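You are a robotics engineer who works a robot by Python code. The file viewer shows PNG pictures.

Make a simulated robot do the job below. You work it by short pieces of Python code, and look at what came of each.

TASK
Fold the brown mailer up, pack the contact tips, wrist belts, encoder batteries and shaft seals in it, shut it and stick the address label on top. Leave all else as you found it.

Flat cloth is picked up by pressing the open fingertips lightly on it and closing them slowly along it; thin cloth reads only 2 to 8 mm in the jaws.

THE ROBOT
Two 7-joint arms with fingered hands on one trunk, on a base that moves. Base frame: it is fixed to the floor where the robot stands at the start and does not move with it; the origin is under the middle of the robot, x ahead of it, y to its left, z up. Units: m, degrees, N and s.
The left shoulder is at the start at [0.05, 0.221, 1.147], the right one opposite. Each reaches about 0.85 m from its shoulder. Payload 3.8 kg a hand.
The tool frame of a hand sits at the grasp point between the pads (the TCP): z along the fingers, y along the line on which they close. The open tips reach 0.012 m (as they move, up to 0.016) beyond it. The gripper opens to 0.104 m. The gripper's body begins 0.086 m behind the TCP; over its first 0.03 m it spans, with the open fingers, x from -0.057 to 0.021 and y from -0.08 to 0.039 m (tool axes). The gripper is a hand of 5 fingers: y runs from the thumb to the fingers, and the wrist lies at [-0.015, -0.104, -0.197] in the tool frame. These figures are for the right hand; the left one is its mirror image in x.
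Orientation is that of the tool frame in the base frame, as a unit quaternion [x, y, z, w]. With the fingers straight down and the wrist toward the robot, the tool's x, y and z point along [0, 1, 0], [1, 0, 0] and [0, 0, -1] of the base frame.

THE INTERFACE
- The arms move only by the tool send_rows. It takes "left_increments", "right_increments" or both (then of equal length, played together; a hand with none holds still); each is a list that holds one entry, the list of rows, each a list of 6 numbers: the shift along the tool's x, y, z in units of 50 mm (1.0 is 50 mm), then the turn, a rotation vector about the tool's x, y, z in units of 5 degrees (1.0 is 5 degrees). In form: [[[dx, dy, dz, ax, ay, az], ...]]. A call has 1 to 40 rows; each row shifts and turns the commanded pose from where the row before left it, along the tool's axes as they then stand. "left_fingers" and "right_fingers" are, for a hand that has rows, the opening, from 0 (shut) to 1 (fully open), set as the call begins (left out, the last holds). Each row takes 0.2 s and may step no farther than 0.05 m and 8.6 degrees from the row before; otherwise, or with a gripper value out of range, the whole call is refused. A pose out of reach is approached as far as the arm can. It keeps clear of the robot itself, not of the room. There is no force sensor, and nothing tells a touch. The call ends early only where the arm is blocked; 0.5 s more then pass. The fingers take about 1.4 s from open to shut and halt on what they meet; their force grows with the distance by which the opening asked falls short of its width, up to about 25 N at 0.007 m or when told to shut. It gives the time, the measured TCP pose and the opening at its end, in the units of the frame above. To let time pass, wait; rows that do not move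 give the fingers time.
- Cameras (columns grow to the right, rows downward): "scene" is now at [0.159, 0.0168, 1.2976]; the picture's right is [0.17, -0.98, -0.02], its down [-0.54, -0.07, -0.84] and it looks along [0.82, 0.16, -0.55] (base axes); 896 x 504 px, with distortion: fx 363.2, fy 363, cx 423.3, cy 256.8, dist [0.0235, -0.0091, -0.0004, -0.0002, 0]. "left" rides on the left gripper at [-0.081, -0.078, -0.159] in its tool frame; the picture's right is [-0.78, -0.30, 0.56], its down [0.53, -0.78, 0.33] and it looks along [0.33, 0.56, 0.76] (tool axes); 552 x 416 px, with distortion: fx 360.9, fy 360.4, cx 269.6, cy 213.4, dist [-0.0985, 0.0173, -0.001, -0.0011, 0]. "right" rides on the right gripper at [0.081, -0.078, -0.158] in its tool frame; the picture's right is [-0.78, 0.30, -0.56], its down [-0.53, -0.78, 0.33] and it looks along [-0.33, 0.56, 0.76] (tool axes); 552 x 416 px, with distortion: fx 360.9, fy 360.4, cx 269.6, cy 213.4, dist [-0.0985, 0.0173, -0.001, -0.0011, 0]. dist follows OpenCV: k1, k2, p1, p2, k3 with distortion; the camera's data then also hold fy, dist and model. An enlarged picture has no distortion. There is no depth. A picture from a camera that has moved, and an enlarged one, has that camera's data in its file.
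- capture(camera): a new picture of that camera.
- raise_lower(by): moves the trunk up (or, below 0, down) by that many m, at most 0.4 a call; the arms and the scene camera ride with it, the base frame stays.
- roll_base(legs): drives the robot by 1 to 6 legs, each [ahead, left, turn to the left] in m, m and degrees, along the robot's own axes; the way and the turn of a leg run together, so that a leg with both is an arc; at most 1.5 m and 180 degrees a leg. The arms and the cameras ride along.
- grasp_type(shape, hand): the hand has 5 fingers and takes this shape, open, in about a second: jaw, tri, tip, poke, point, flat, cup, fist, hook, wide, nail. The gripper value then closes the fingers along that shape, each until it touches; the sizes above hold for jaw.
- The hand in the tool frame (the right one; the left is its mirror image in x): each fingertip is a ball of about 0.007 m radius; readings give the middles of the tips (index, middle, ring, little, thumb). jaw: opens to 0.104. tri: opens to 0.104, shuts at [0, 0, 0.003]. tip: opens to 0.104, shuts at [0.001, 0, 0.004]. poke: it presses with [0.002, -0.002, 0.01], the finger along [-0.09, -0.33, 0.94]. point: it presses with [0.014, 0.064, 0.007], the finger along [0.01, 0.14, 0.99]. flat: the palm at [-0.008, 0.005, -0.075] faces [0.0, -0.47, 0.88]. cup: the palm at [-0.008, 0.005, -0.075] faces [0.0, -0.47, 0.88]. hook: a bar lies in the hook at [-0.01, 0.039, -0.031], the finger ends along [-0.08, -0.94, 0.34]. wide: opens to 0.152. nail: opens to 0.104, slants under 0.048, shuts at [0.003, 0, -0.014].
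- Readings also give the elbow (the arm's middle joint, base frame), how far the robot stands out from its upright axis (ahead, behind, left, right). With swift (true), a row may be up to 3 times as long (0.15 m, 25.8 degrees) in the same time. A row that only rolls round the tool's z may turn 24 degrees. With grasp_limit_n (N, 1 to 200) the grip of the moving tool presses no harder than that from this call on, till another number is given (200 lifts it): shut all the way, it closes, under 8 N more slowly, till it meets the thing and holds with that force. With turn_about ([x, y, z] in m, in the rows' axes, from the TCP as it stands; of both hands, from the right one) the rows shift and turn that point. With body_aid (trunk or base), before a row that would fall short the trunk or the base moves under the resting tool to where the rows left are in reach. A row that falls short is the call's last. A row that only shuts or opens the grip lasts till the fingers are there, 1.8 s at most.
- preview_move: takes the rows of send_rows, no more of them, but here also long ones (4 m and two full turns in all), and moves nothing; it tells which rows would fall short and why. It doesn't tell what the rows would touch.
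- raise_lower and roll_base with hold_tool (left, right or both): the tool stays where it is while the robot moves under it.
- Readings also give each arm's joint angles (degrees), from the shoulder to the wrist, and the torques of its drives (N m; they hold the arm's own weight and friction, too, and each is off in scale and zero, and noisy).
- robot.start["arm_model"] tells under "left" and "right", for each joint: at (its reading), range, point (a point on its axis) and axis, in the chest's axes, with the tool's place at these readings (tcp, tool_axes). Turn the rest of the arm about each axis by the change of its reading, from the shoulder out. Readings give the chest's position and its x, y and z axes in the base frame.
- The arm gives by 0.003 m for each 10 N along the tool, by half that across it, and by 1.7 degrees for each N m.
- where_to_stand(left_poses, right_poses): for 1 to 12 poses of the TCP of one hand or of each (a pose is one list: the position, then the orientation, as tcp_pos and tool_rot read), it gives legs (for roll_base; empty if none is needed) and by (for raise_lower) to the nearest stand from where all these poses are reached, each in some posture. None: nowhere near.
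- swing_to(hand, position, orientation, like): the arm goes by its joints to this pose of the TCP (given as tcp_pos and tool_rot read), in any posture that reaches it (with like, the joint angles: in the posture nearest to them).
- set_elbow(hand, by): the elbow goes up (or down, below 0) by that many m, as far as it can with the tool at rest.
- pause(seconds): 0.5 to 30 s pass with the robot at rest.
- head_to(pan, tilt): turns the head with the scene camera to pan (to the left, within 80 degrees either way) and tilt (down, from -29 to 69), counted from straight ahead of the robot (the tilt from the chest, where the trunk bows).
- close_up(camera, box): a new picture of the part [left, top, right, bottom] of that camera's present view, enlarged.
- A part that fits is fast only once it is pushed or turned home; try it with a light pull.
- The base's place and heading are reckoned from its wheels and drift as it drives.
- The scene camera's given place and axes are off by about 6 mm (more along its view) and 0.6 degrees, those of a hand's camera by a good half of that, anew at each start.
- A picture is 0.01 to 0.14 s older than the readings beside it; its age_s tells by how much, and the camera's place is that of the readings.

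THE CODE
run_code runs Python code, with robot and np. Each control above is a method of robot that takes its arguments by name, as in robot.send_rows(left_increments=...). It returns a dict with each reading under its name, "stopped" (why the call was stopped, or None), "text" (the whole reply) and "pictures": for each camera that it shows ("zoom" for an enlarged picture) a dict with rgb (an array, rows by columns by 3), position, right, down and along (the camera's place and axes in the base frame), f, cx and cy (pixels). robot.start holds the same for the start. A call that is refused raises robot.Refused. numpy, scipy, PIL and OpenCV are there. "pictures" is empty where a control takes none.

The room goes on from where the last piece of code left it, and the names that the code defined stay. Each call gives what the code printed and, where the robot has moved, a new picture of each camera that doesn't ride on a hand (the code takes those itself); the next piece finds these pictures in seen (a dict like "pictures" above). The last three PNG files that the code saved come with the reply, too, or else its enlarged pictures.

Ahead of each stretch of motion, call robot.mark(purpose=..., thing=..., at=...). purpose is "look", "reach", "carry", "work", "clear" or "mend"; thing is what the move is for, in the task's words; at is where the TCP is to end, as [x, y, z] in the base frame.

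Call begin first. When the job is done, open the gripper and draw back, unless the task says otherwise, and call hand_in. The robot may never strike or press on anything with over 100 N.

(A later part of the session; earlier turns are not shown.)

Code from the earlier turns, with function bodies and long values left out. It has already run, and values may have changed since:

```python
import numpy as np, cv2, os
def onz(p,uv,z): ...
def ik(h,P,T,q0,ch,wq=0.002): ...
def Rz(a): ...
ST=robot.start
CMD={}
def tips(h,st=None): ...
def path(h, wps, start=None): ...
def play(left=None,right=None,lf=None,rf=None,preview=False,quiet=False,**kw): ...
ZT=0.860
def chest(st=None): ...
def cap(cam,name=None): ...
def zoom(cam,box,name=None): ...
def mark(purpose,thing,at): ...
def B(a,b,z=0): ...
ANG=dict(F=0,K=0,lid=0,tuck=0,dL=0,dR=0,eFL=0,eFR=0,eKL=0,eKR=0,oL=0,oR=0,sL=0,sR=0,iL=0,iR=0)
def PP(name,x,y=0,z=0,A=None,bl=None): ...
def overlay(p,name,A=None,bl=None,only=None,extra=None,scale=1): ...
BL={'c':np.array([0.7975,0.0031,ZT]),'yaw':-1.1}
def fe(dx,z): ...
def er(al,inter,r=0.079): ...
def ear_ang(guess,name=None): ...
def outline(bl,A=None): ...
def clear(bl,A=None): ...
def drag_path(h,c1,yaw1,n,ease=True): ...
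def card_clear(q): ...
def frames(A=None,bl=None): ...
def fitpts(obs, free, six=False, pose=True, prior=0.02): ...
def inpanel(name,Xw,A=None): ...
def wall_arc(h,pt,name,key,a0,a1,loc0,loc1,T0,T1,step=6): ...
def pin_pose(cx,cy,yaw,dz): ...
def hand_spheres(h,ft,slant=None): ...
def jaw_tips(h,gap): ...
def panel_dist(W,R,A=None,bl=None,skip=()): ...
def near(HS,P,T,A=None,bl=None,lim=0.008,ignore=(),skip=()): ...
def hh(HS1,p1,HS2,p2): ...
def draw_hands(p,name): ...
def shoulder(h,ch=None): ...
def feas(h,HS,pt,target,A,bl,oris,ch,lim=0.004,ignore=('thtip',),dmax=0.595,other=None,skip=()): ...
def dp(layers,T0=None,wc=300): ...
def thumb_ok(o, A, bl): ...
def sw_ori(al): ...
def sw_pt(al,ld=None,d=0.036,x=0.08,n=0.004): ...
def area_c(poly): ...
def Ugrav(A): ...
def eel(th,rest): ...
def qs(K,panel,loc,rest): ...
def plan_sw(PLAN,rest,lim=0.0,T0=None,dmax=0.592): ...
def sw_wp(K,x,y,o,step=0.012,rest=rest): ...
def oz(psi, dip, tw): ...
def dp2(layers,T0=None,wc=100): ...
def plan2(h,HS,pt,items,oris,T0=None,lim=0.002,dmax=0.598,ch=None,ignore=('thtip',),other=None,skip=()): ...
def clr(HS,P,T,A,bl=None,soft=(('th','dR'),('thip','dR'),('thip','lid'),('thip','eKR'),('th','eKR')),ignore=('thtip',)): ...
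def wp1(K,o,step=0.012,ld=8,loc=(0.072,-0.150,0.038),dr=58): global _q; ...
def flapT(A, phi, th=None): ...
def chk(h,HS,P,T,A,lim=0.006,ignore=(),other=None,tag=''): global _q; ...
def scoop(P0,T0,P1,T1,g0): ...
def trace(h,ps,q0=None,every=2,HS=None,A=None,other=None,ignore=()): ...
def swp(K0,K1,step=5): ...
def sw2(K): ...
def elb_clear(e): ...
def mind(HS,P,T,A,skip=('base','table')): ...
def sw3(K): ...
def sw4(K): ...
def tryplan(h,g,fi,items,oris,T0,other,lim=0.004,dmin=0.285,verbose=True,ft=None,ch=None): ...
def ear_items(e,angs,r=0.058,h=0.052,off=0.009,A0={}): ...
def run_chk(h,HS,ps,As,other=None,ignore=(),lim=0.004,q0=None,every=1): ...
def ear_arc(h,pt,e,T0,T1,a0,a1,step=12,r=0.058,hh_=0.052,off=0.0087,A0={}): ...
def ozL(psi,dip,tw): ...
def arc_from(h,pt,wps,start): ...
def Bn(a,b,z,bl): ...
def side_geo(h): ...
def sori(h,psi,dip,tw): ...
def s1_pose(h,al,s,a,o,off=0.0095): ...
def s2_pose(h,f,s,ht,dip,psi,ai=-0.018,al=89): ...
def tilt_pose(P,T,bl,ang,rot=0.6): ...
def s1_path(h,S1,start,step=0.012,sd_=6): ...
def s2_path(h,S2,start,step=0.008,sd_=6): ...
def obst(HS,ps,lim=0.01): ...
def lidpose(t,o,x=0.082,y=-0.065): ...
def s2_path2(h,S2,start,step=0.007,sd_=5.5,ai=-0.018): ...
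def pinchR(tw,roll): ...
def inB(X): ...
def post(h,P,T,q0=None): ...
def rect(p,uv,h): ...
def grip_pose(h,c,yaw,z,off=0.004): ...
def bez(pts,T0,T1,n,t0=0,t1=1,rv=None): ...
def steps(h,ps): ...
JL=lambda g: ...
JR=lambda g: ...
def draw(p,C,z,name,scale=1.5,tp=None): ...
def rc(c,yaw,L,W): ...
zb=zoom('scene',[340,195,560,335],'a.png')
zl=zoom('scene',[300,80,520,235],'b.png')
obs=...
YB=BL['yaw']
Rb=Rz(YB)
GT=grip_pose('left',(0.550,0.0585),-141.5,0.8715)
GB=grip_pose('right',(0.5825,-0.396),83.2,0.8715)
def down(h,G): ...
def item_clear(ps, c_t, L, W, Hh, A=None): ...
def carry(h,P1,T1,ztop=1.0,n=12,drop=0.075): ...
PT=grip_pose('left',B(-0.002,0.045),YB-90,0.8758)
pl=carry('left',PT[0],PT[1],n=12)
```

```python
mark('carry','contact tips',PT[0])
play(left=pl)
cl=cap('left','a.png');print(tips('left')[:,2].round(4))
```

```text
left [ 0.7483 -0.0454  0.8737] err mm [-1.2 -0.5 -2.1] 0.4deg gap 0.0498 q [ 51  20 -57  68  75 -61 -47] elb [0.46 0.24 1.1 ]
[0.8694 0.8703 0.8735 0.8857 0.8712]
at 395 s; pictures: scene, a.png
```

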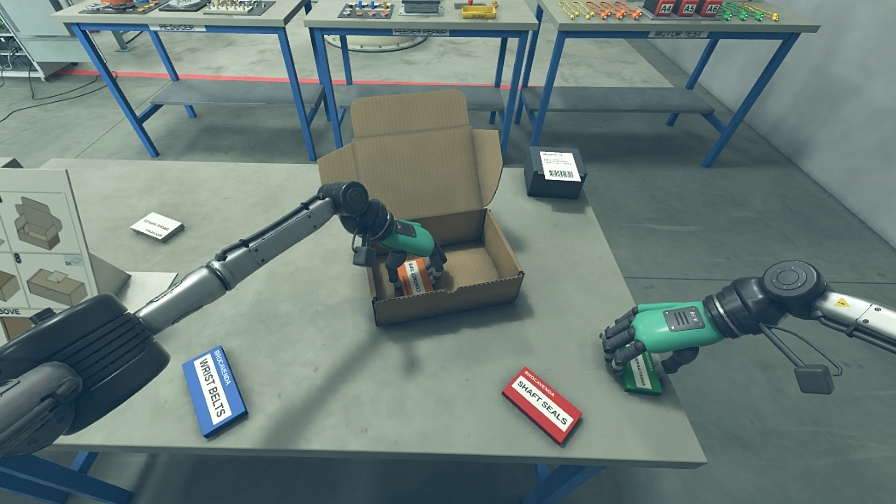

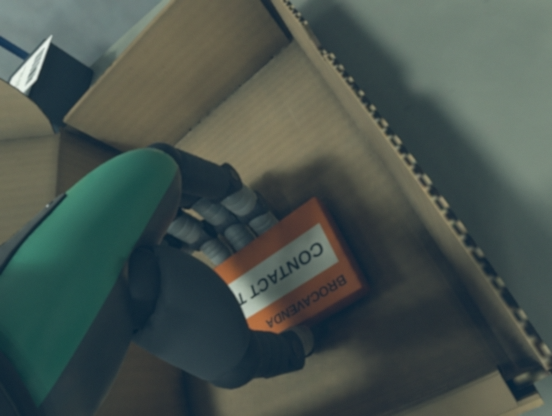

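```python
def leave(h,P1,T1,ztop=1.0,n=10,up=0.06,drop=0.045,still=2):
    P0,T0=CMD[h];P1=np.array(P1)
    ps=[(P0,T0)]*still+path(h,[(P0+[0,0,up],T0,0.022)])
    a=ps[-1][0];b=P1+[0,0,drop]
    return ps+bez([a,[a[0],a[1],ztop],[b[0],b[1],ztop],b],T0,T1,n,0.05,0.95)
GW=grip_pose('left',(0.5375,0.2525),-53.2,0.8715)
pl=leave('left',GW[0],GW[1],ztop=1.01,n=11)
print(steps('left',pl));run_chk('left',JL(0.074),pl,[None]*len(pl),ignore=('f0tip','f1tip','thtip'))
mark('reach','wrist belts',GW[0])
play(left=pl,lf=0.074/0.104)
cl=cap('left');draw(cl,rc((0.5375,0.2525),36.8,0.127,0.057),ZT+0.0115,'a.png')
```

```text
(np.float64(0.05), np.float64(2.3))
15 [0.534 0.25  0.917] [ 25. 101. -60. 124. 113. -24. -51.] e 0.000 elb [0.24 0.45 1.31] {}  card 0.221
left [0.5341 0.2507 0.9157] err mm [-0.2  0.6 -0.8] 0.7deg gap 0.074 q [ 20 102 -55 124 116 -23 -54] elb [0.25 0.45 1.31]
at 400 s; pictures: scene, a.png
```

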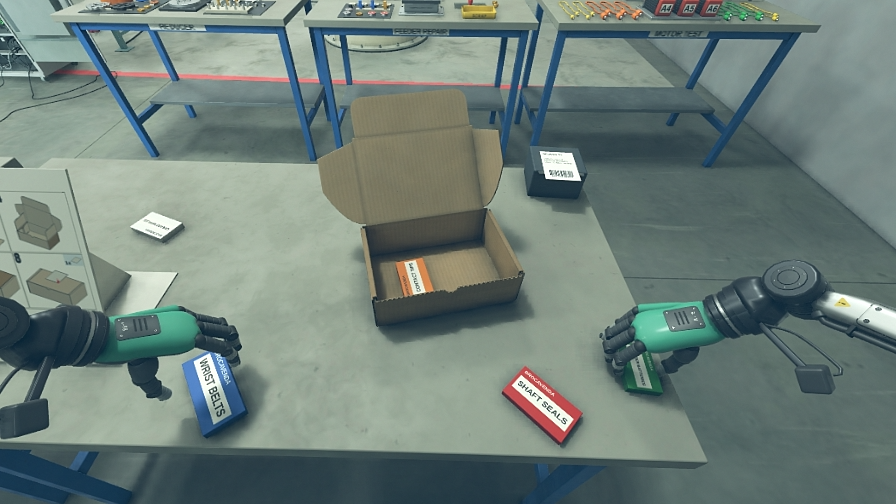

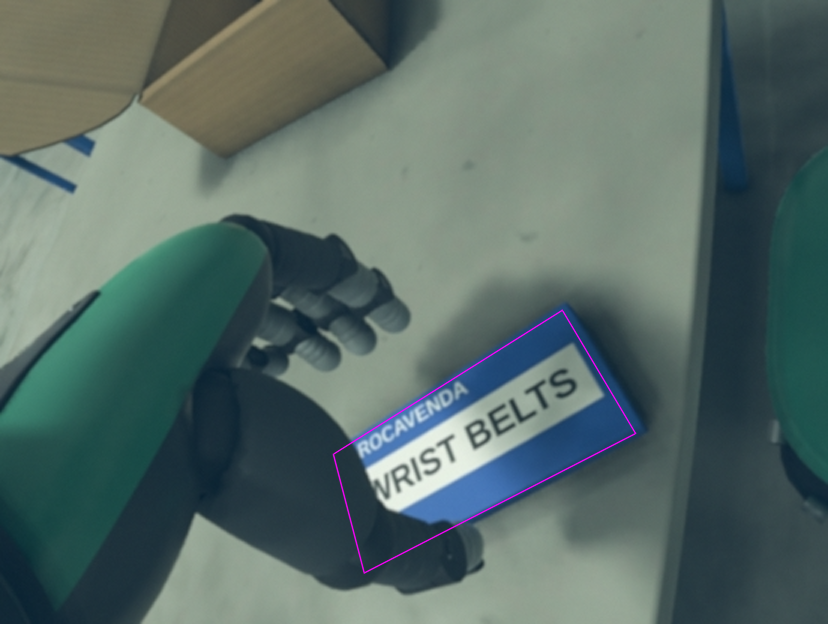

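```python
zt=zoom('scene',[370,240,470,310],'b.png')
GW=grip_pose('left',(0.5365,0.251),-53.2,0.8715)
play(left=down('left',GW),quiet=True)
print(tips('left')[:,2].round(4))
play(left=[GW],lf=0,grasp_limit_n=10)
print(np.round(ST['left_fingertips'],4))
cl=cap('left','a.png')
```

```text
[0.8683 0.8686 0.8719 0.8854 0.8688]
left [0.5349 0.249  0.8718] err mm [1.6 0.4 0.3] 0.6deg gap 0.0602 q [ 17  95 -56 119 110 -21 -54] elb [0.26 0.45 1.28]
[[-0.0057  0.0351  0.003 ]
 [ 0.0112  0.0382  0.0034]
 [ 0.0269  0.0366  0.0002]
 [ 0.0419  0.0346 -0.0126]
 [-0.0001 -0.0397  0.003 ]]
at 402 s; pictures: scene, b.png, a.png
```

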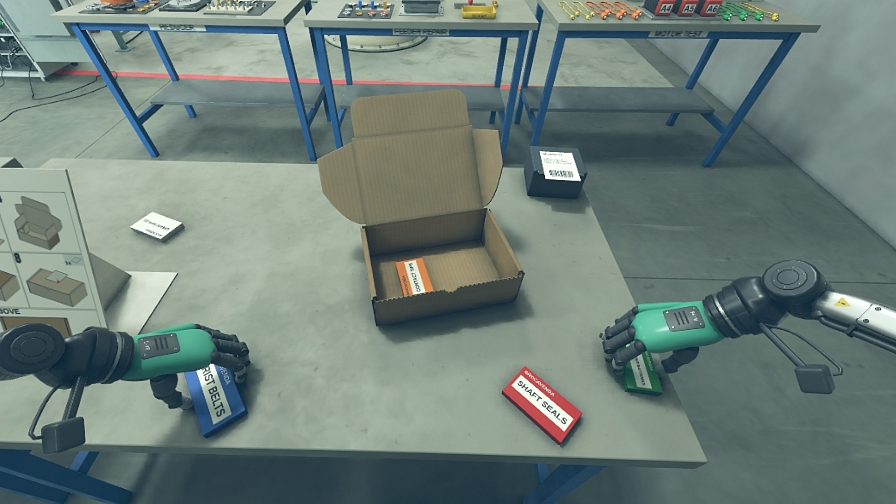

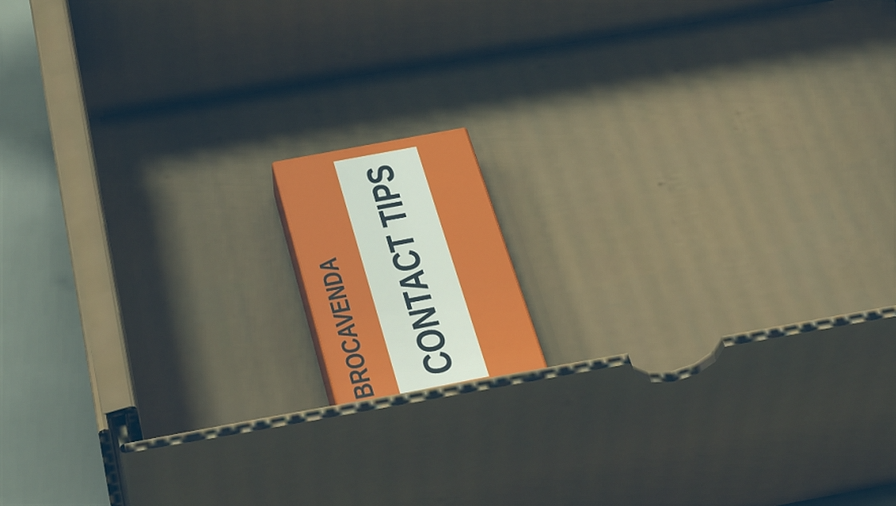

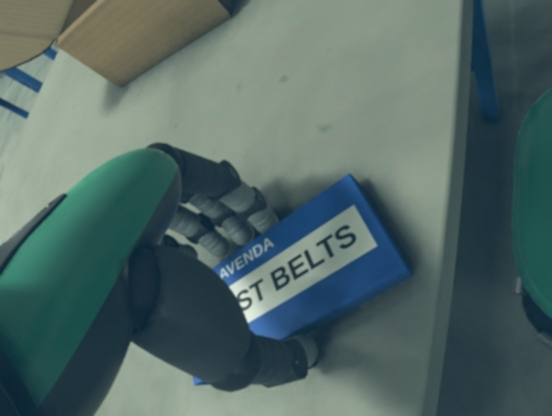

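```python
print(inB(onz(zt,[(272,162),(465,127),(548,366),(334,403)],ZT+0.016)).round(4))
PW=grip_pose('left',B(0.003,0.046),YB-90,0.8900)
pl=[CMD['left']]+carry('left',PW[0],PW[1],n=12,drop=0.07,ztop=1.005)
print(steps('left',pl),item_clear(pl,[0.004,-0.002,0.005],0.128,0.057,0.014))
run_chk('left',JL(0.066),pl,[None]*len(pl),ignore=('f0tip','f1tip','thtip'))
```

```text
[[ 0.0412  0.073   0.016 ]
 [ 0.0426  0.0186  0.016 ]
 [-0.043   0.0161  0.016 ]
 [-0.0428  0.0716  0.016 ]]
(np.float64(0.046), np.float64(2.3)) (0.0171, 'K', 18)
18 [ 0.754 -0.043  0.89 ] [ 54.  22. -59.  69.  78. -61. -45.] e 0.000 elb [0.47 0.24 1.11] {}  card 0.271
at 402 s; pictures: none, as the robot has not moved
```

```python
mark('carry','wrist belts',PW[0])
play(left=pl,lf=0)
cl=cap('left','a.png');print(tips('left')[:,2].round(4));print(np.round(ST['left_fingertips'],4))
```

```text
left [ 0.7543 -0.043   0.8883] err mm [ 0.2 -0.2 -1.7] 0.4deg gap 0.0508 q [ 51  20 -55  68  75 -63 -47] elb [0.47 0.24 1.1 ]
[0.8847 0.8843 0.8884 0.8998 0.8856]
[[-0.0058  0.0322  0.0037]
 [ 0.0107  0.0326  0.0041]
 [ 0.0281  0.0316  0.    ]
 [ 0.0435  0.0282 -0.0115]
 [ 0.0005 -0.0359  0.0026]]
at 406 s; pictures: scene, a.png
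```

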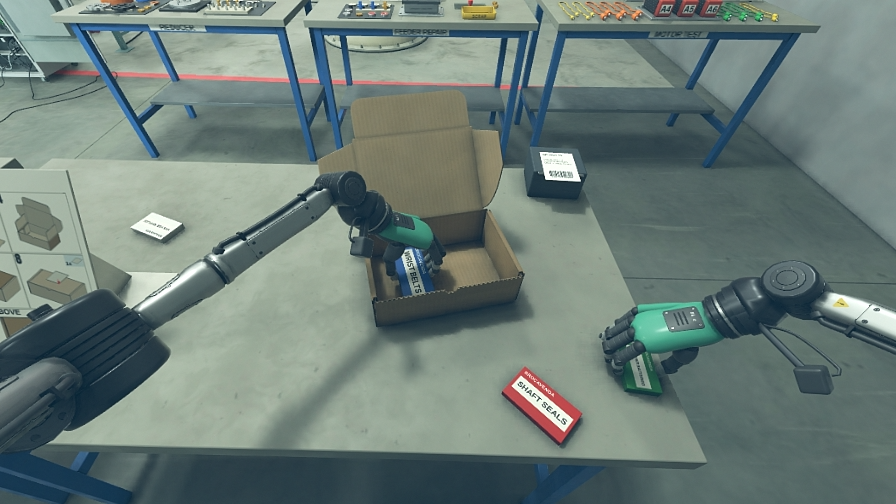

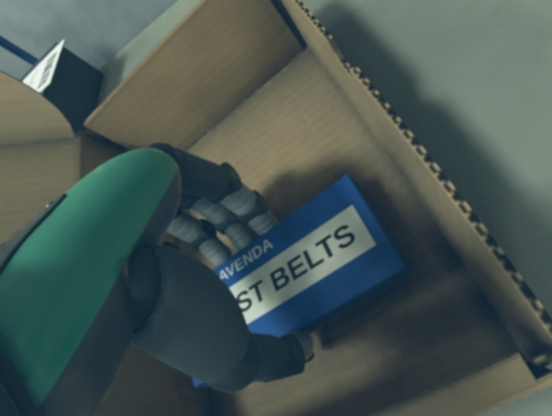

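```python
GF=0.09
HJL,HJR=JL(GF),JR(GF);tL=jaw_tips('left',GF)[0];tR=jaw_tips('right',GF)[0]
def flap_pose(h,A,o,w=0.047,l=0.118,off=0.0085,bl=None):
    yaw=(bl or BL)['yaw']
    if h=='left': T=Rz(yaw)@ozL(*o);X=PP('dL',w,-l,-off,A,bl);return X-T@tL,T
    T=Rz(yaw)@oz(*o);X=PP('dR',w,l,-off,A,bl);return X-T@tR,T
stages=[(-41.6,0,67),(-32,25,76),(-23,50,84),(-14,75,92),(-5,100,100),(15,100,100),(35,100,100),(52,100,100)]
oL=[(88,5,105),(80,8,102),(72,12,98),(63,16,95),(55,20,92),(55,25,90),(55,30,90),(55,35,90)]
oR=[(60,20,90),(58,20,90),(57,20,90),(56,20,90),(55,20,92),(55,25,90),(55,30,90),(55,35,90)]
qL=np.array(ST['left_joint angles'],float);qR=np.array([50,30,-50,70,-60,50,60.])
for st,a,b in zip(stages,oL,oR):
    A=dict(lid=st[0],dL=st[1],dR=st[2]);PL=flap_pose('left',A,a);PR=flap_pose('right',A,b)
    qL,e,_,pt=ik('left',*PL,qL,chest());qR,e2,_,pt2=ik('right',*PR,qR,chest())
    print(st,'L',PL[0].round(3),qL.round(0),'%.3f'%e,pt[3].round(2),card_clear(qL),near(HJL,*PL,A,lim=0.008))
    print('     R',PR[0].round(3),qR.round(0),'%.3f'%e2,pt2[3].round(2),near(HJR,*PR,A,lim=0.008),hh(HJL,PL,HJR,PR))
```

```text
(-41.6, 0, 67) L [0.851 0.105 1.026] [ 28.  36. -25.  79.  99. -29.  39.] 0.000 [0.37 0.32 1.06] 0.153 {'f0-dL': -1, 'f0tip-dL': 0}
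     R [ 0.891 -0.183  1.048] [ 74.  45. -92.  74.   9.   5. 149.] 0.000 [ 0.45 -0.47  1.2 ] {'f0tip-dR': 0} ('thtip', 'thtip', 240)
(-32, 25, 76) L [0.823 0.09  1.049] [ 16.  29. -13.  97.  58. -31.  68.] 0.000 [0.33 0.3  1.03] 0.203 {'f0-dL': 5, 'f0tip-dL': 0, 'f1tip-dL': 7}
     R [ 0.868 -0.18   1.058] [ 72.  50. -89.  84.   8.  -2. 148.] 0.000 [ 0.44 -0.49  1.2 ] {'f0tip-dR': 0, 'f1tip-dR': 6} ('thtip', 'thtip', 214)
(-23, 50, 84) L [0.795 0.066 1.062] [  8.  16.  -7. 111.  29. -39.  79.] 0.000 [0.3  0.24 1.  ] 0.265 {'f0tip-dL': 0, 'f1tip-dL': 5}
     R [ 0.846 -0.178  1.063] [ 69.  54. -86.  92.   7.  -7. 149.] 0.000 [ 0.42 -0.5   1.2 ] {'f0tip-dR': 0, 'f1tip-dR': 5} ('thtip', 'thtip', 182)
(-14, 75, 92) L [0.773 0.036 1.067] [  3.   2.  -9. 119.   3. -45.  84.] 0.000 [0.27 0.17 0.98] 0.337 {'f0tip-dL': 0, 'f1tip-dL': 4}
     R [ 0.824 -0.176  1.064] [ 65.  57. -82.  98.   4. -11. 150.] 0.000 [ 0.4  -0.51  1.19] {'f0tip-dR': 0, 'f1tip-dR': 5} ('thtip', 'thtip', 144)
(-5, 100, 100) L [0.759 0.006 1.063] [ -1.  -9. -15. 120. -21. -47.  88.] 0.000 [0.25 0.11 0.98] 0.401 {'f0tip-dL': 0, 'f1tip-dL': 5}
     R [ 0.803 -0.173  1.063] [ 63.  60. -81. 104.   4. -16. 151.] 0.000 [ 0.39 -0.52  1.19] {'f0tip-dR': 0, 'f1tip-dR': 5} ('thtip', 'thtip', 103)
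(15, 100, 100) L [ 0.719 -0.003  1.044] [ -8.  -8. -19. 126. -26. -49.  87.] 0.000 [0.22 0.11 0.98] 0.423 {'f0tip-dL': 0, 'f1tip-dL': 7}
     R [ 0.763 -0.184  1.044] [ 62.  66. -83. 112.   1. -19. 149.] 0.000 [ 0.37 -0.54  1.2 ] {'f0tip-dR': 0, 'f1tip-dR': 7} ('thtip', 'thtip', 106)
(35, 100, 100) L [ 0.687 -0.01   1.015] [-14.  -8. -22. 128. -31. -50.  87.] 0.000 [0.19 0.11 0.99] 0.44 {'f0tip-dL': 0}
     R [ 0.732 -0.192  1.015] [ 60.  69. -85. 117.  -1. -23. 147.] 0.000 [ 0.35 -0.54  1.2 ] {'f0tip-dR': 0} ('thtip', 'thtip', 106)
(52, 100, 100) L [ 0.67  -0.014  0.982] [-18.  -8. -24. 127. -35. -51.  87.] 0.000 [0.17 0.11 0.99] 0.449 {'f0tip-dL': 0}
     R [ 0.714 -0.196  0.982] [ 59.  69. -88. 118.  -1. -26. 144.] 0.000 [ 0.35 -0.54  1.2 ] {'f0tip-dR': 0} ('thtip', 'thtip', 107)
at 406 s; pictures: none, as the robot has not moved
```

```python
A0=dict(lid=-41.6,dL=0.8,dR=67.2)
WL=flap_pose('left',A0,(88,8,102),w=0.105,off=0.028)
P0,T0=CMD['left']
pl=[(P0,T0)]*2+path('left',[(P0+[0,0,0.066],T0,0.022)])
a=pl[-1][0]
pl+=bez([a,a+[-0.01,0.01,0.09],WL[0]+Rb@[-0.06,0.04,0.02],WL[0]],T0,WL[1],15,0.1,0.95)
print(steps('left',pl),WL[0].round(3));run_chk('left',JL(0.09),pl,[None]*len(pl),lim=0.012,ignore=())
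PB=grip_pose('right',B(-0.005,-0.0445),YB+86.5,0.8755)
pr=[CMD['right']]*3+carry('right',PB[0],PB[1],n=12,drop=0.075)
print(steps('right',pr),item_clear(pr,[-0.004,-0.0055,0.005],0.082,0.05,0.014),obst(JR(0.06),pr[5:]))
run_chk('right',JR(0.066),pr,[None]*len(pr),ignore=('f0tip','f1tip','thtip','f2tip'))
print(min(hh(JL(0.09),pl[min(i,len(pl)-1)],JR(0.06),pr[i])[2] for i in range(len(pr))),len(pl),len(pr))
play(left=pl,right=pr,preview=True);
```

```text
(np.float64(0.022), np.float64(9.8)) [0.849 0.165 1.01 ]
0 [ 0.754 -0.043  0.89 ] [ 52.  20. -55.  69.  75. -63. -46.] e 0.000 elb [0.47 0.24 1.1 ] {'thip-eFL': 10, 'thip-eKL': 11, 'thip-oL': 11, 'th-sL': 7, 'thip-iL': 4, 'th-iL': 6}  card 0.274
1 [ 0.754 -0.043  0.89 ] [ 52.  20. -55.  69.  75. -63. -46.] e 0.000 elb [0.47 0.24 1.1 ] {'thip-eFL': 10, 'thip-eKL': 11, 'thip-oL': 11, 'th-sL': 7, 'thip-iL': 4, 'th-iL': 6}  card 0.274
2 [ 0.754 -0.043  0.912] [ 53.  21. -55.  71.  75. -65. -44.] e 0.000 elb [0.47 0.24 1.11] {'thip-eFL': 11, 'thip-eKL': 11, 'thip-oL': 11, 'thip-sL': 8, 'th-sL': 7, 'thip-iL': 4, 'th-iL': 7}  card 0.273
3 [ 0.754 -0.043  0.934] [ 54.  22. -54.  74.  75. -67. -42.] e 0.000 elb [0.47 0.25 1.12] {'thip-sL': 7, 'thip-iL': 7}  card 0.272
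14 [0.792 0.124 1.025] [ 32.  40. -22.  76. 106. -54.  -4.] e 0.000 elb [0.38 0.34 1.09] {'f2tip-dL': 9}  card 0.104
15 [0.801 0.14  1.024] [ 30.  40. -20.  76. 108. -51.   1.] e 0.000 elb [0.37 0.34 1.08] {'f1tip-dL': 12, 'f2tip-dL': 12}  card 0.091
19 [0.849 0.165 1.01 ] [ 27.  38. -20.  73. 108. -34.  24.] e 0.000 elb [0.37 0.33 1.07] {}  card 0.098
(np.float64(0.041), np.float64(1.7)) (0.0353, 'F', 20) {}
20 [ 0.768 -0.132  0.876] [ 61.  15. -60.  43. -88.  76.  95.] e 0.000 elb [ 0.49 -0.33  1.14] {}  
168 20 21
every row is in reach
left fingertips at the last pose, as now bent (base frame): [[0.743, -0.44, 1.008], [0.747, -0.441, 0.992], [0.753, -0.446, 0.976], [0.764, -0.457, 0.964], [0.807, -0.417, 1.016]]
right fingertips at the last pose, as now bent (base frame): [[0.843, -0.154, 0.872], [0.828, -0.158, 0.872], [0.812, -0.163, 0.875], [0.801, -0.184, 0.889], [0.822, -0.098, 0.873]]
at 406 s; pictures: scene
```

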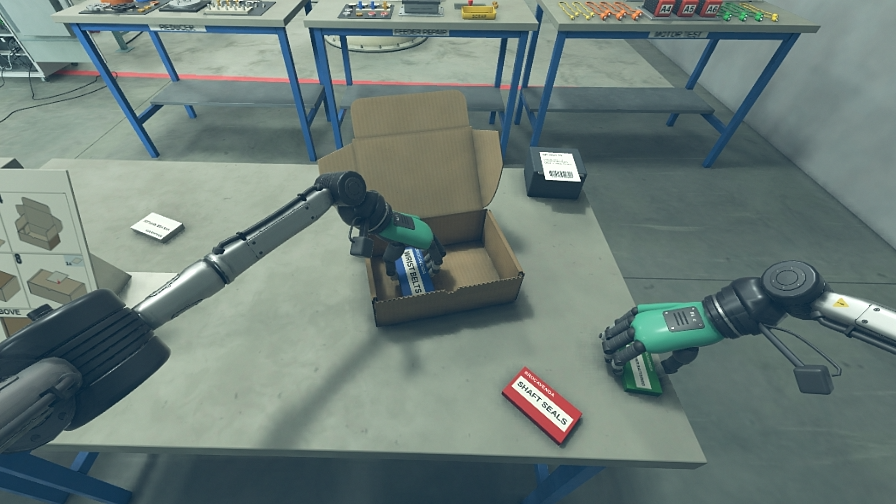

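```python
pl=pl[:5]+bez([a,a+[-0.01,0.01,0.09],WL[0]+Rb@[-0.06,0.04,0.02],WL[0]],T0,WL[1],18,0.06,0.97)
print(steps('left',pl));run_chk('left',JL(0.076),pl,[None]*len(pl),lim=0.007,ignore=())
assert steps('left',pl)[1]<8.5
pr=[CMD['right']]*1+pr
mark('carry','encoder batteries',PB[0])
play(left=pl,right=pr,lf=0.076/0.104,grasp_limit_n=10)
cr=cap('right','a.png');print(tips('right')[:,2].round(4));print(np.round(ST['right_fingertips'],4))
```

```text
(np.float64(0.022), np.float64(7.6))
22 [0.849 0.165 1.01 ] [ 27.  38. -20.  73. 108. -34.  24.] e 0.000 elb [0.37 0.33 1.07] {}  card 0.098
left [0.8487 0.1634 1.0092] err mm [ 0.1 -1.3 -1.2] 0.4deg gap 0.0748 q [ 28  38 -21  72 109 -34  23] elb [0.37 0.33 1.07]
right [ 0.767  -0.1321  0.8759] err mm [-0.9  0.2  0.4] 0.5deg gap 0.0435 q [ 61  15 -59  42 -88  76  94] elb [ 0.49 -0.33  1.14]
[0.8716 0.8724 0.8756 0.8892 0.8724]
[[ 0.0059  0.0247  0.0045]
 [-0.0119  0.0251  0.0037]
 [-0.0272  0.0249  0.0005]
 [-0.0427  0.0425 -0.013 ]
 [-0.0001 -0.035   0.0032]]
at 412 s; pictures: scene, a.png
```

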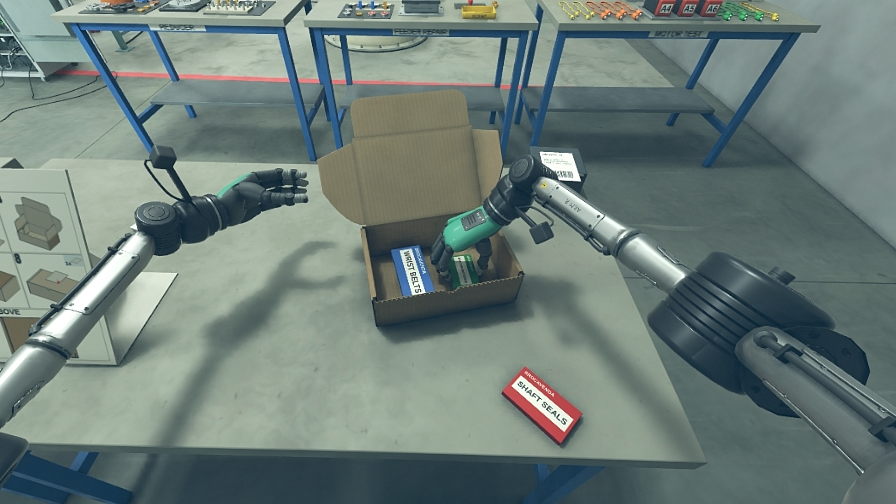

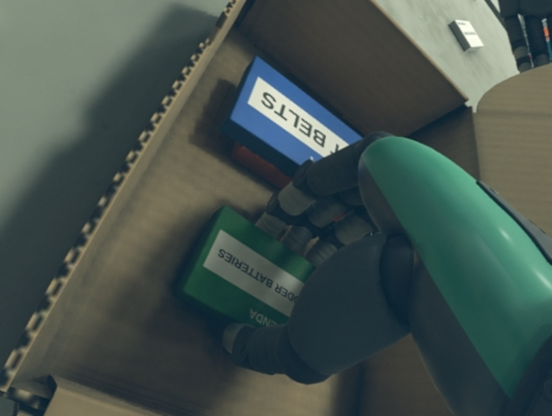

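```python
mark('carry','encoder batteries',CMD['right'][0]+[0,0,-0.0012])
play(right=[(CMD['right'][0]+[0,0,-0.0012],CMD['right'][1])],quiet=True)
GS=grip_pose('right',(0.523,-0.2405),135,0.8712)
pr=leave('right',GS[0],GS[1],ztop=1.02,n=11,up=0.066)
print(steps('right',pr));run_chk('right',JR(0.074),pr,[None]*len(pr),ignore=('f0tip','f1tip','thtip','f2tip'),lim=0.006)
mark('reach','shaft seals',GS[0])
play(right=pr,rf=0.074/0.104)
cr=cap('right');draw(cr,rc((0.523,-0.2405),45,0.098,0.058),ZT+0.010,'a.png')
zt=zoom('scene',[370,225,520,310],'b.png')
```

```text
(np.float64(0.037), np.float64(3.5))
15 [ 0.52  -0.243  0.916] [ 41.  59. -57. 111. -80.  87.  88.] e 0.000 elb [ 0.36 -0.52  1.15] {}  
right [ 0.5216 -0.244   0.916 ] err mm [ 1.4 -0.6 -0.2] 0.6deg gap 0.0751 q [ 39  59 -55 111 -80  88  87] elb [ 0.36 -0.52  1.15]
at 418 s; pictures: scene, a.png, b.png
```

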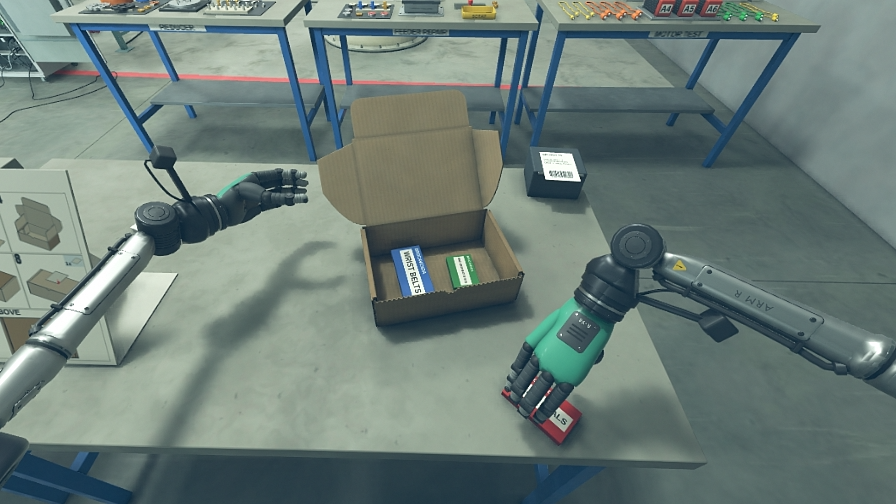

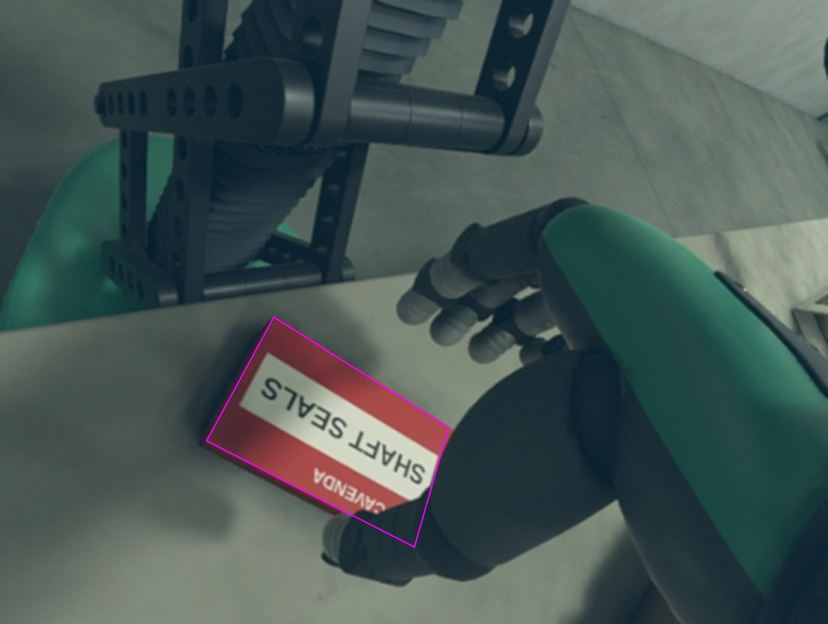

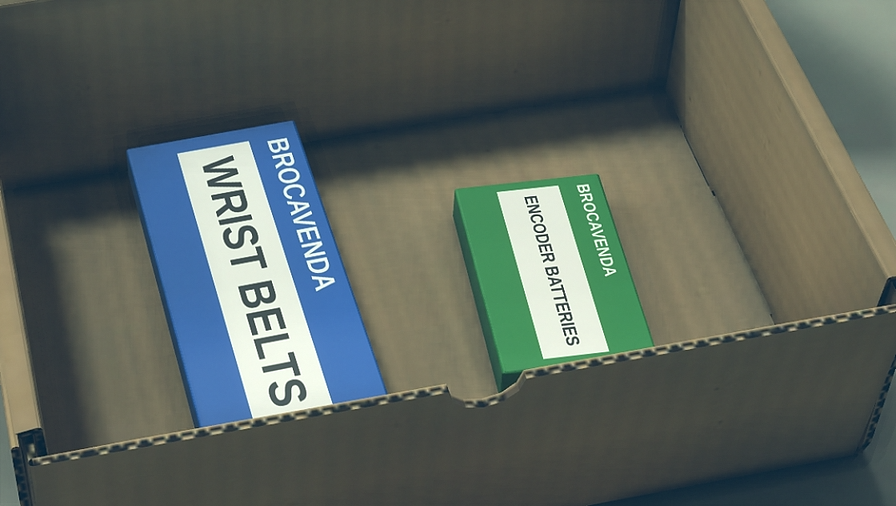

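```python
Cb=inB(onz(zt,[(454,189),(597,174),(654,347),(503,373)],ZT+0.0155));print(Cb.round(4),Cb.mean(0))
GS=grip_pose('right',(0.522,-0.2400),135,0.8710)
play(right=down('right',GS),quiet=True)
print(tips('right')[:,2].round(4))
play(right=[GS],rf=0,grasp_limit_n=10)
print(np.round(ST['right_fingertips'],4))
cr=cap('right','a.png')
```

```text
[[ 0.0365 -0.0289  0.0155]
 [ 0.0328 -0.0783  0.0155]
 [-0.0431 -0.073   0.0155]
 [-0.0428 -0.0233  0.0155]] [-0.00416213 -0.05089385  0.01549931]
[0.8687 0.8674 0.8724 0.8865 0.8677]
right [ 0.5203 -0.2433  0.8719] err mm [ 1.1 -0.4  0.9] 0.6deg gap 0.0616 q [ 36  56 -58 106 -84  84  84] elb [ 0.35 -0.51  1.13]
[[ 0.0056  0.0362  0.0043]
 [-0.0112  0.0355  0.0049]
 [-0.0282  0.0352 -0.0002]
 [-0.0426  0.0322 -0.0114]
 [-0.0006 -0.0398  0.0029]]
at 420 s; pictures: scene, a.png
```

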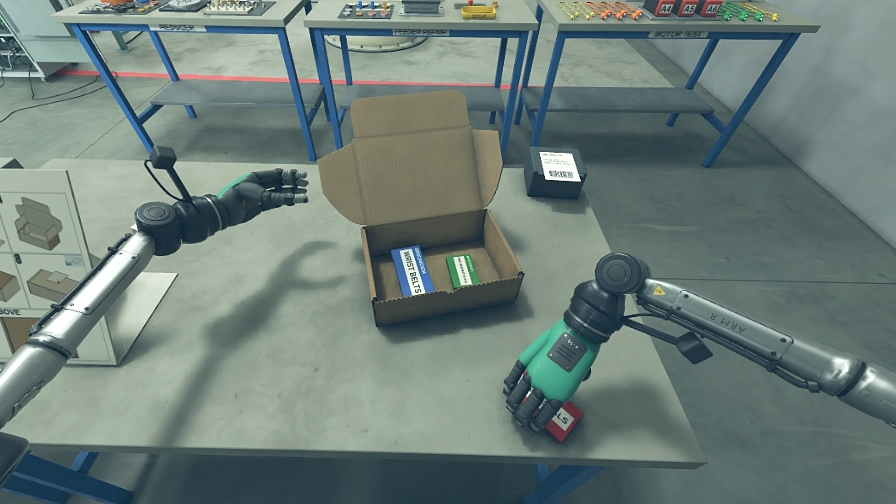

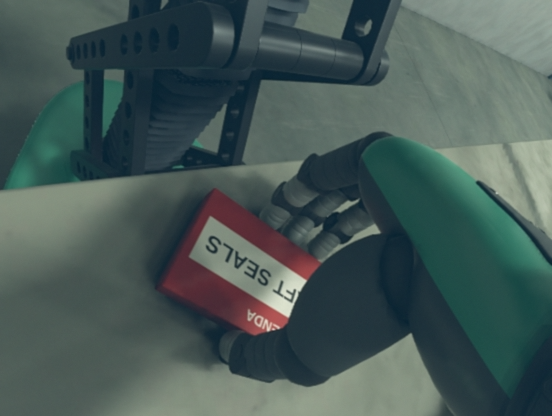

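```python
PS=grip_pose('right',B(-0.004,-0.0485),YB+88,0.8719+0.003+0.0125-0.0005)
pr=[CMD['right']]+carry('right',PS[0],PS[1],n=12,drop=0.07,ztop=1.005)
print(steps('right',pr),item_clear(pr,[-0.004,-0.002,0.006],0.1,0.058,0.012))
run_chk('right',JR(0.066),pr,[None]*len(pr),ignore=('f0tip','f1tip','thtip','f2tip'))
mark('carry','shaft seals',PS[0])
play(right=pr[:3],rf=0)
print(np.round(ST['right_fingertips'],4))
if ST['right_finger_gap']>0.048:
    play(right=pr[3:])
    print(tips('right')[:,2].round(4))
cr=cap('right','a.png')
```

```text
(np.float64(0.035), np.float64(3.3)) (0.029, 'F', 18)
18 [ 0.77  -0.136  0.887] [ 62.  15. -58.  43. -89.  79.  94.] e 0.000 elb [ 0.5  -0.33  1.14] {}  
right [ 0.5236 -0.2417  0.9142] err mm [-0.5 -1.   0.4] 0.5deg gap 0.0499 q [ 39  58 -55 110 -81  87  88] elb [ 0.36 -0.52  1.15]
[[ 0.0057  0.0306  0.0041]
 [-0.0109  0.031   0.0047]
 [-0.0273  0.0299  0.0006]
 [-0.0436  0.0266 -0.0116]
 [ 0.0012 -0.0372  0.0029]]
right [ 0.7689 -0.1359  0.8881] err mm [-1.   0.2  1.2] 0.3deg gap 0.0499 q [ 62  14 -58  42 -88  79  93] elb [ 0.5  -0.33  1.14]
[0.8841 0.8844 0.889  0.8998 0.8845]
at 425 s; pictures: scene, a.png
```

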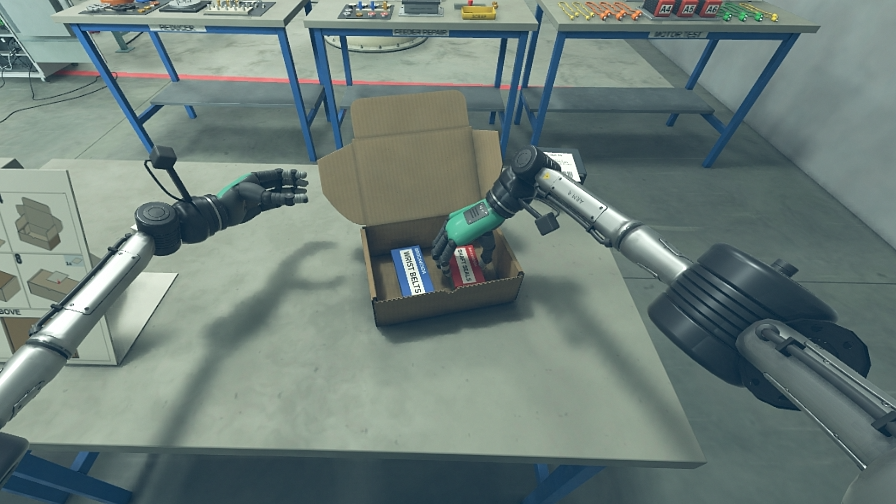

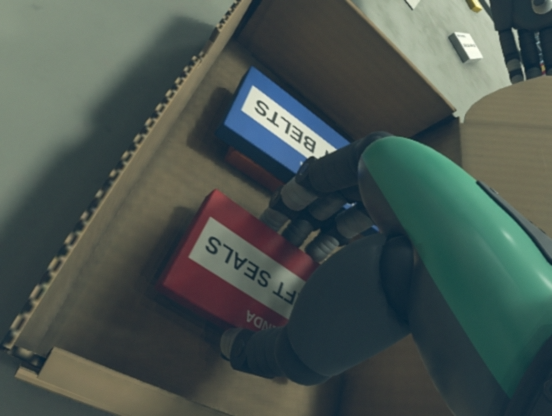

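```python
WRp=flap_pose('right',A0,(60,20,90),off=0.022)
WLp=flap_pose('left',A0,(90,5,100),off=0.020)
P0,T0=CMD['right']
pr=[(P0,T0)]*2+path('right',[(P0+[0,0,0.066],T0,0.022)])
a=pr[-1][0]
pr+=bez([a,a+Rb@[-0.01,-0.02,0.08],WRp[0]+Rb@[-0.05,-0.07,0.0],WRp[0]],T0,WRp[1],17,0.06,0.97)
print(steps('right',pr),WRp[0].round(3));run_chk('right',JR(0.074),pr,[A0]*len(pr),lim=0.012)
pl=[CMD['left']]*15+path('left',[(WLp[0],WLp[1],0.009)])
print(steps('left',pl));run_chk('left',HJL,pl,[A0]*len(pl),lim=0.012)
play(left=pl,right=pr,preview=True);
```

```text
(np.float64(0.022), np.float64(8.4)) [ 0.897 -0.194  1.044]
0 [ 0.77  -0.136  0.887] [ 62.  15. -59.  42. -88.  78.  93.] e 0.000 elb [ 0.5  -0.33  1.14] {'thip-eFR': 11, 'th-eFR': 11, 'th-sR': 9, 'thip-iR': 7, 'th-iR': 6}  
1 [ 0.77  -0.136  0.887] [ 62.  15. -59.  42. -88.  78.  93.] e 0.000 elb [ 0.5  -0.33  1.14] {'thip-eFR': 11, 'th-eFR': 11, 'th-sR': 9, 'thip-iR': 7, 'th-iR': 6}  
2 [ 0.77  -0.136  0.909] [ 63.  17. -58.  46. -88.  80.  97.] e 0.000 elb [ 0.5  -0.34  1.15] {'thip-eFR': 11, 'th-sR': 9, 'thip-iR': 7, 'th-iR': 9}  
3 [ 0.77  -0.136  0.931] [ 64.  18. -58.  50. -88.  81.  99.] e 0.000 elb [ 0.5  -0.35  1.15] {'thip-sR': 8, 'thip-iR': 8}  
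12 [ 0.815 -0.199  1.026] [ 59.  29. -41.  50. -70.  73. 134.] e 0.000 elb [ 0.47 -0.41  1.15] {'f3-dR': 5, 'f3tip-dR': 9}  
13 [ 0.825 -0.207  1.031] [ 57.  30. -39.  50. -68.  69. 139.] e 0.000 elb [ 0.47 -0.41  1.14] {'f2-dR': 4, 'f2tip-dR': 10, 'f3-dR': 6, 'f3tip-dR': -3}  
14 [ 0.835 -0.213  1.035] [ 55.  31. -37.  51. -67.  65. 145.] e 0.000 elb [ 0.46 -0.42  1.14] {'f1-dR': 9, 'f1tip-dR': 12, 'f2-dR': -1, 'f2tip-dR': -5, 'f3tip-dR': 9}  
15 [ 0.846 -0.218  1.038] [ 53.  32. -36.  53. -66.  60. 151.] e 0.000 elb [ 0.45 -0.42  1.13] {'f1-dR': 4, 'f1tip-dR': -2, 'f2-dR': 12, 'f2tip-dR': 4}  
16 [ 0.856 -0.221  1.04 ] [ 51.  33. -36.  56. -66.  55. 158.] e 0.000 elb [ 0.45 -0.43  1.13] {'f0-dR': 10, 'f0tip-dR': 3, 'f1-dR': 11, 'f1tip-dR': 0}  
17 [ 0.866 -0.222  1.042] [ 49.  34. -36.  59. -66.  49. 166.] e 0.000 elb [ 0.44 -0.43  1.12] {'f0tip-dR': 0, 'f1tip-dR': 9}  
18 [ 0.875 -0.22   1.043] [ 51.  38. -46.  62. -58.  38. 172.] e 0.000 elb [ 0.44 -0.45  1.13] {'f0tip-dR': 5}  
19 [ 0.883 -0.215  1.044] [ 60.  44. -67.  66. -38.  24. 172.] e 0.000 elb [ 0.44 -0.47  1.16] {'f0tip-dR': 10}  
21 [ 0.897 -0.194  1.044] [ 70.  45. -85.  71. -18.   8. 172.] e 0.000 elb [ 0.45 -0.47  1.19] {'f0tip-dR': 8}  
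(np.float64(0.008), np.float64(0.6))
21 [0.857 0.109 1.013] [ 29.  32. -22.  72. 109. -32.  21.] e 0.000 elb [0.38 0.3  1.06] {'f0-dL': 11, 'f0tip-dL': 11}  card 0.144
every row is in reach
left fingertips at the last pose, as now bent (base frame): [[0.718, -0.388, 1.011], [0.722, -0.389, 0.994], [0.726, -0.393, 0.978], [0.732, -0.407, 0.964], [0.805, -0.36, 1.021]]
right fingertips at the last pose, as now bent (base frame): [[0.665, -0.08, 1.048], [0.667, -0.074, 1.032], [0.669, -0.065, 1.018], [0.676, -0.05, 1.007], [0.732, -0.09, 1.043]]
at 425 s; pictures: scene
```

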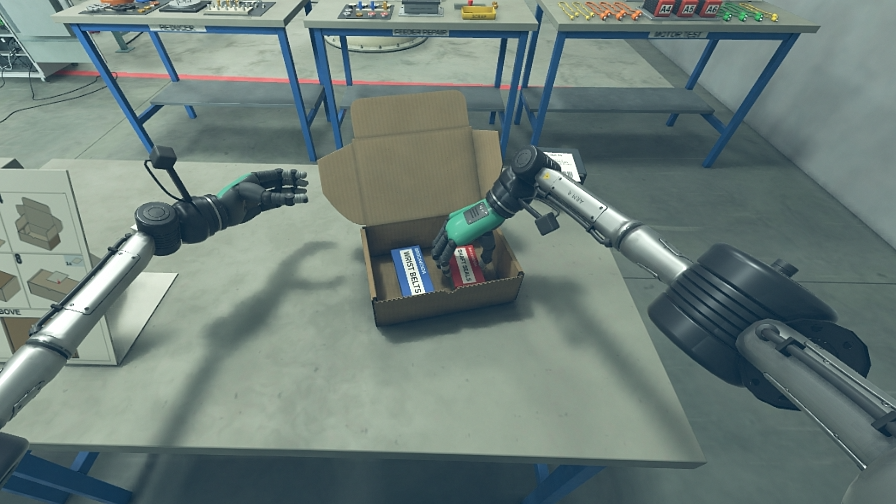

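```python
WRp=flap_pose('right',A0,(60,22,82),off=0.022)
pr=pr[:5]+bez([a,a+Rb@[-0.03,-0.03,0.07],WRp[0]+Rb@[-0.07,-0.15,-0.01],WRp[0]],T0,WRp[1],17,0.04,0.92)
print(steps('right',pr),WRp[0].round(3));run_chk('right',JR(0.074),pr,[A0]*len(pr),lim=0.012)
trace('right',pr[10:],every=2)
for st,b in zip(stages,[(60,22,82),(58,22,82),(57,22,82),(56,22,82),(55,22,82),(55,26,82),(55,31,82),(55,35,82)]):
    A=dict(lid=st[0],dL=st[1],dR=st[2]);PR=flap_pose('right',A,b);print(st,near(HJR,*PR,A,lim=0.012))
```

```text
(np.float64(0.026), np.float64(8.2)) [ 0.898 -0.197  1.038]
0 [ 0.77  -0.136  0.887] [ 62.  15. -59.  42. -88.  78.  93.] e 0.000 elb [ 0.5  -0.33  1.14] {'thip-eFR': 11, 'th-eFR': 11, 'th-sR': 9, 'thip-iR': 7, 'th-iR': 6}  
1 [ 0.77  -0.136  0.887] [ 62.  15. -59.  42. -88.  78.  93.] e 0.000 elb [ 0.5  -0.33  1.14] {'thip-eFR': 11, 'th-eFR': 11, 'th-sR': 9, 'thip-iR': 7, 'th-iR': 6}  
2 [ 0.77  -0.136  0.909] [ 63.  17. -58.  46. -88.  80.  97.] e 0.000 elb [ 0.5  -0.34  1.15] {'thip-eFR': 11, 'th-sR': 9, 'thip-iR': 7, 'th-iR': 9}  
3 [ 0.77  -0.136  0.931] [ 64.  18. -58.  50. -88.  81.  99.] e 0.000 elb [ 0.5  -0.35  1.15] {'thip-sR': 8, 'thip-iR': 8}  
21 [ 0.898 -0.197  1.038] [ 58.  42. -67.  68. -37.  13. 172.] e 0.000 elb [ 0.44 -0.46  1.15] {'f0tip-dR': 9}  
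1 [ 0.798 -0.223  1.011] [ 56.  33. -41.  53. -69.  75. 127.] e 0.000 elb [ 0.46 -0.42  1.14]   
3 [ 0.819 -0.246  1.02 ] [ 54.  34. -37.  51. -64.  69. 135.] e 0.000 elb [ 0.45 -0.43  1.14]   
5 [ 0.842 -0.261  1.026] [ 50.  35. -34.  52. -61.  61. 145.] e 0.000 elb [ 0.44 -0.44  1.13]   
7 [ 0.864 -0.26   1.031] [ 46.  36. -33.  57. -61.  48. 158.] e 0.000 elb [ 0.43 -0.44  1.11]   
9 [ 0.883 -0.241  1.034] [ 48.  42. -48.  66. -51.  27. 172.] e 0.000 elb [ 0.42 -0.46  1.13]   
11 [ 0.898 -0.197  1.038] [ 58.  42. -67.  68. -37.  13. 172.] e 0.000 elb [ 0.44 -0.46  1.15]   
(-41.6, 0, 67) {'f0-dR': 9, 'f0tip-dR': 0, 'f1tip-dR': 10}
(-32, 25, 76) {'f0-dR': 10, 'f0tip-dR': 0, 'f1tip-dR': 8}
(-23, 50, 84) {'f0-dR': 12, 'f0tip-dR': 0, 'f1tip-dR': 7}
(-14, 75, 92) {'f0tip-dR': 0, 'f1tip-dR': 6}
(-5, 100, 100) {'f0tip-dR': 0, 'f1tip-dR': 6}
(15, 100, 100) {'f0tip-dR': 0, 'f1tip-dR': 8}
(35, 100, 100) {'f0-dR': 11, 'f0tip-dR': 0, 'f1tip-dR': 10}
(52, 100, 100) {'f0-dR': 10, 'f0tip-dR': 0, 'f1tip-dR': 11}
at 425 s; pictures: none, as the robot has not moved
```

```python
WRp=flap_pose('right',A0,(60,22,73),off=0.022)
pr=pr[:5]+bez([a,a+Rb@[-0.03,-0.03,0.07],WRp[0]+Rb@[-0.07,-0.15,-0.01],WRp[0]],T0,WRp[1],17,0.04,0.92)
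print(steps('right',pr));run_chk('right',JR(0.09),pr[5:],[A0]*len(pr),lim=0.008)
mark('clear','shaft seals',pr[4][0])
play(right=pr[:6],rf=0.072/0.104,quiet=True)
mark('reach','brown mailer',WRp[0])
play(left=pl[6:],right=pr[6:],lf=GF/0.104,rf=GF/0.104,grasp_limit_n=200)
zt=zoom('scene',[280,70,600,340],'a.png');cl=cap('left','b.png');cr=cap('right','c.png')
```

```text
(np.float64(0.026), np.float64(7.8))
16 [ 0.899 -0.201  1.031] [ 43.  30. -35.  62. -62.  27. 166.] e 0.000 elb [ 0.43 -0.41  1.09] {}  
left [0.8579 0.1085 1.0137] err mm [ 0.8 -0.8  0.2] 0.6deg gap 0.0894 q [ 30  32 -23  71 110 -32  20] elb [0.38 0.31 1.06]
right [ 0.9008 -0.2013  1.0293] err mm [ 1.3 -0.4 -1.3] 0.6deg gap 0.0922 q [ 43  29 -34  62 -62  28 166] elb [ 0.43 -0.41  1.09]
at 431 s; pictures: scene, a.png, b.png, c.png
```

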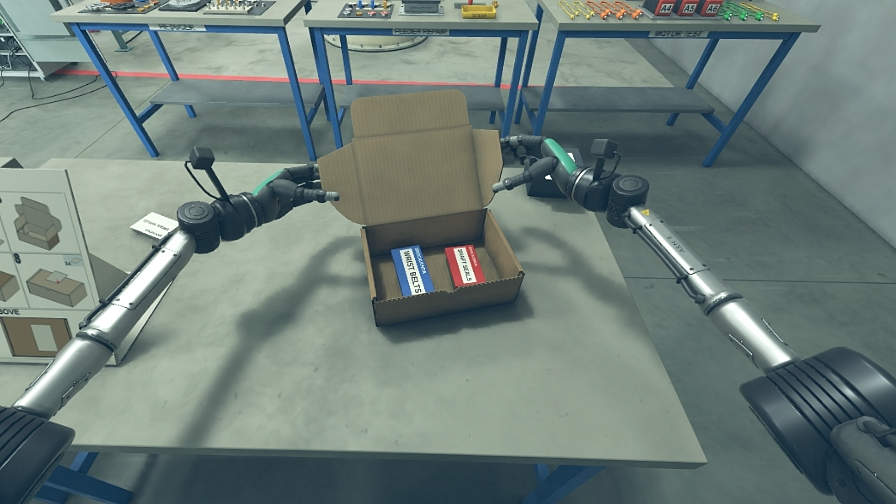

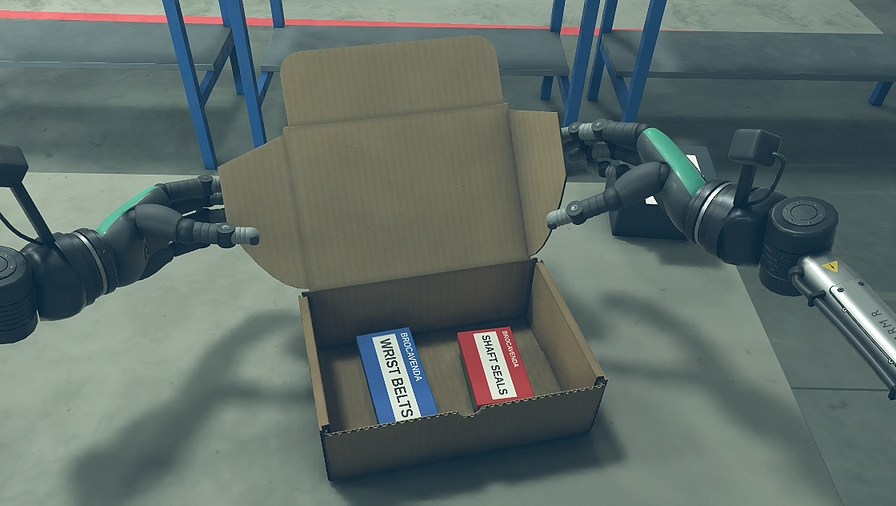

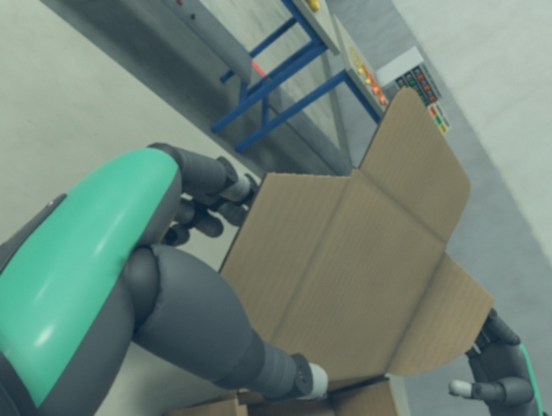

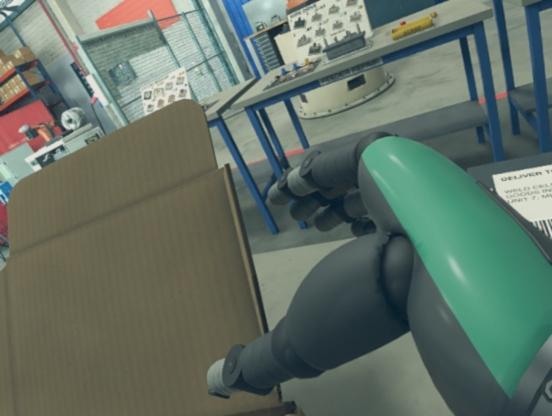

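```python
overlay(cl,'b.png',scale=1.6,extra=tips('left'),only=['lid','tuck','dL','dR','K']);overlay(cr,'c.png',scale=1.6,extra=tips('right'),only=['lid','tuck','dL','dR','K'])
overlay(zt,'a.png',extra=np.r_[tips('left'),tips('right')],only=['lid','tuck','dL','dR','K','F'])
print([inpanel('dL',x).round(4) for x in tips('left')[:2]],[inpanel('dR',x).round(4) for x in tips('right')[:2]])
print(np.round(ST['left_fingertips'],4),np.round(ST['right_fingertips'],4))
```

```text
[array([ 0.0455, -0.1182, -0.0202]), array([ 0.0469, -0.1037, -0.0297])] [array([ 0.0459,  0.1177, -0.0233]), array([ 0.037 ,  0.1079, -0.0343])]
[[-0.006   0.0523  0.004 ]
 [ 0.0114  0.0516  0.004 ]
 [ 0.0272  0.0515  0.0002]
 [ 0.042   0.0502 -0.0152]
 [-0.0005 -0.0533  0.0025]] [[ 0.0064  0.0522  0.0039]
 [-0.0108  0.0521  0.005 ]
 [-0.0271  0.0522  0.0006]
 [-0.0427  0.0513 -0.016 ]
 [-0.0002 -0.0532  0.0028]]
at 431 s; pictures: b.png, c.png, a.png
```

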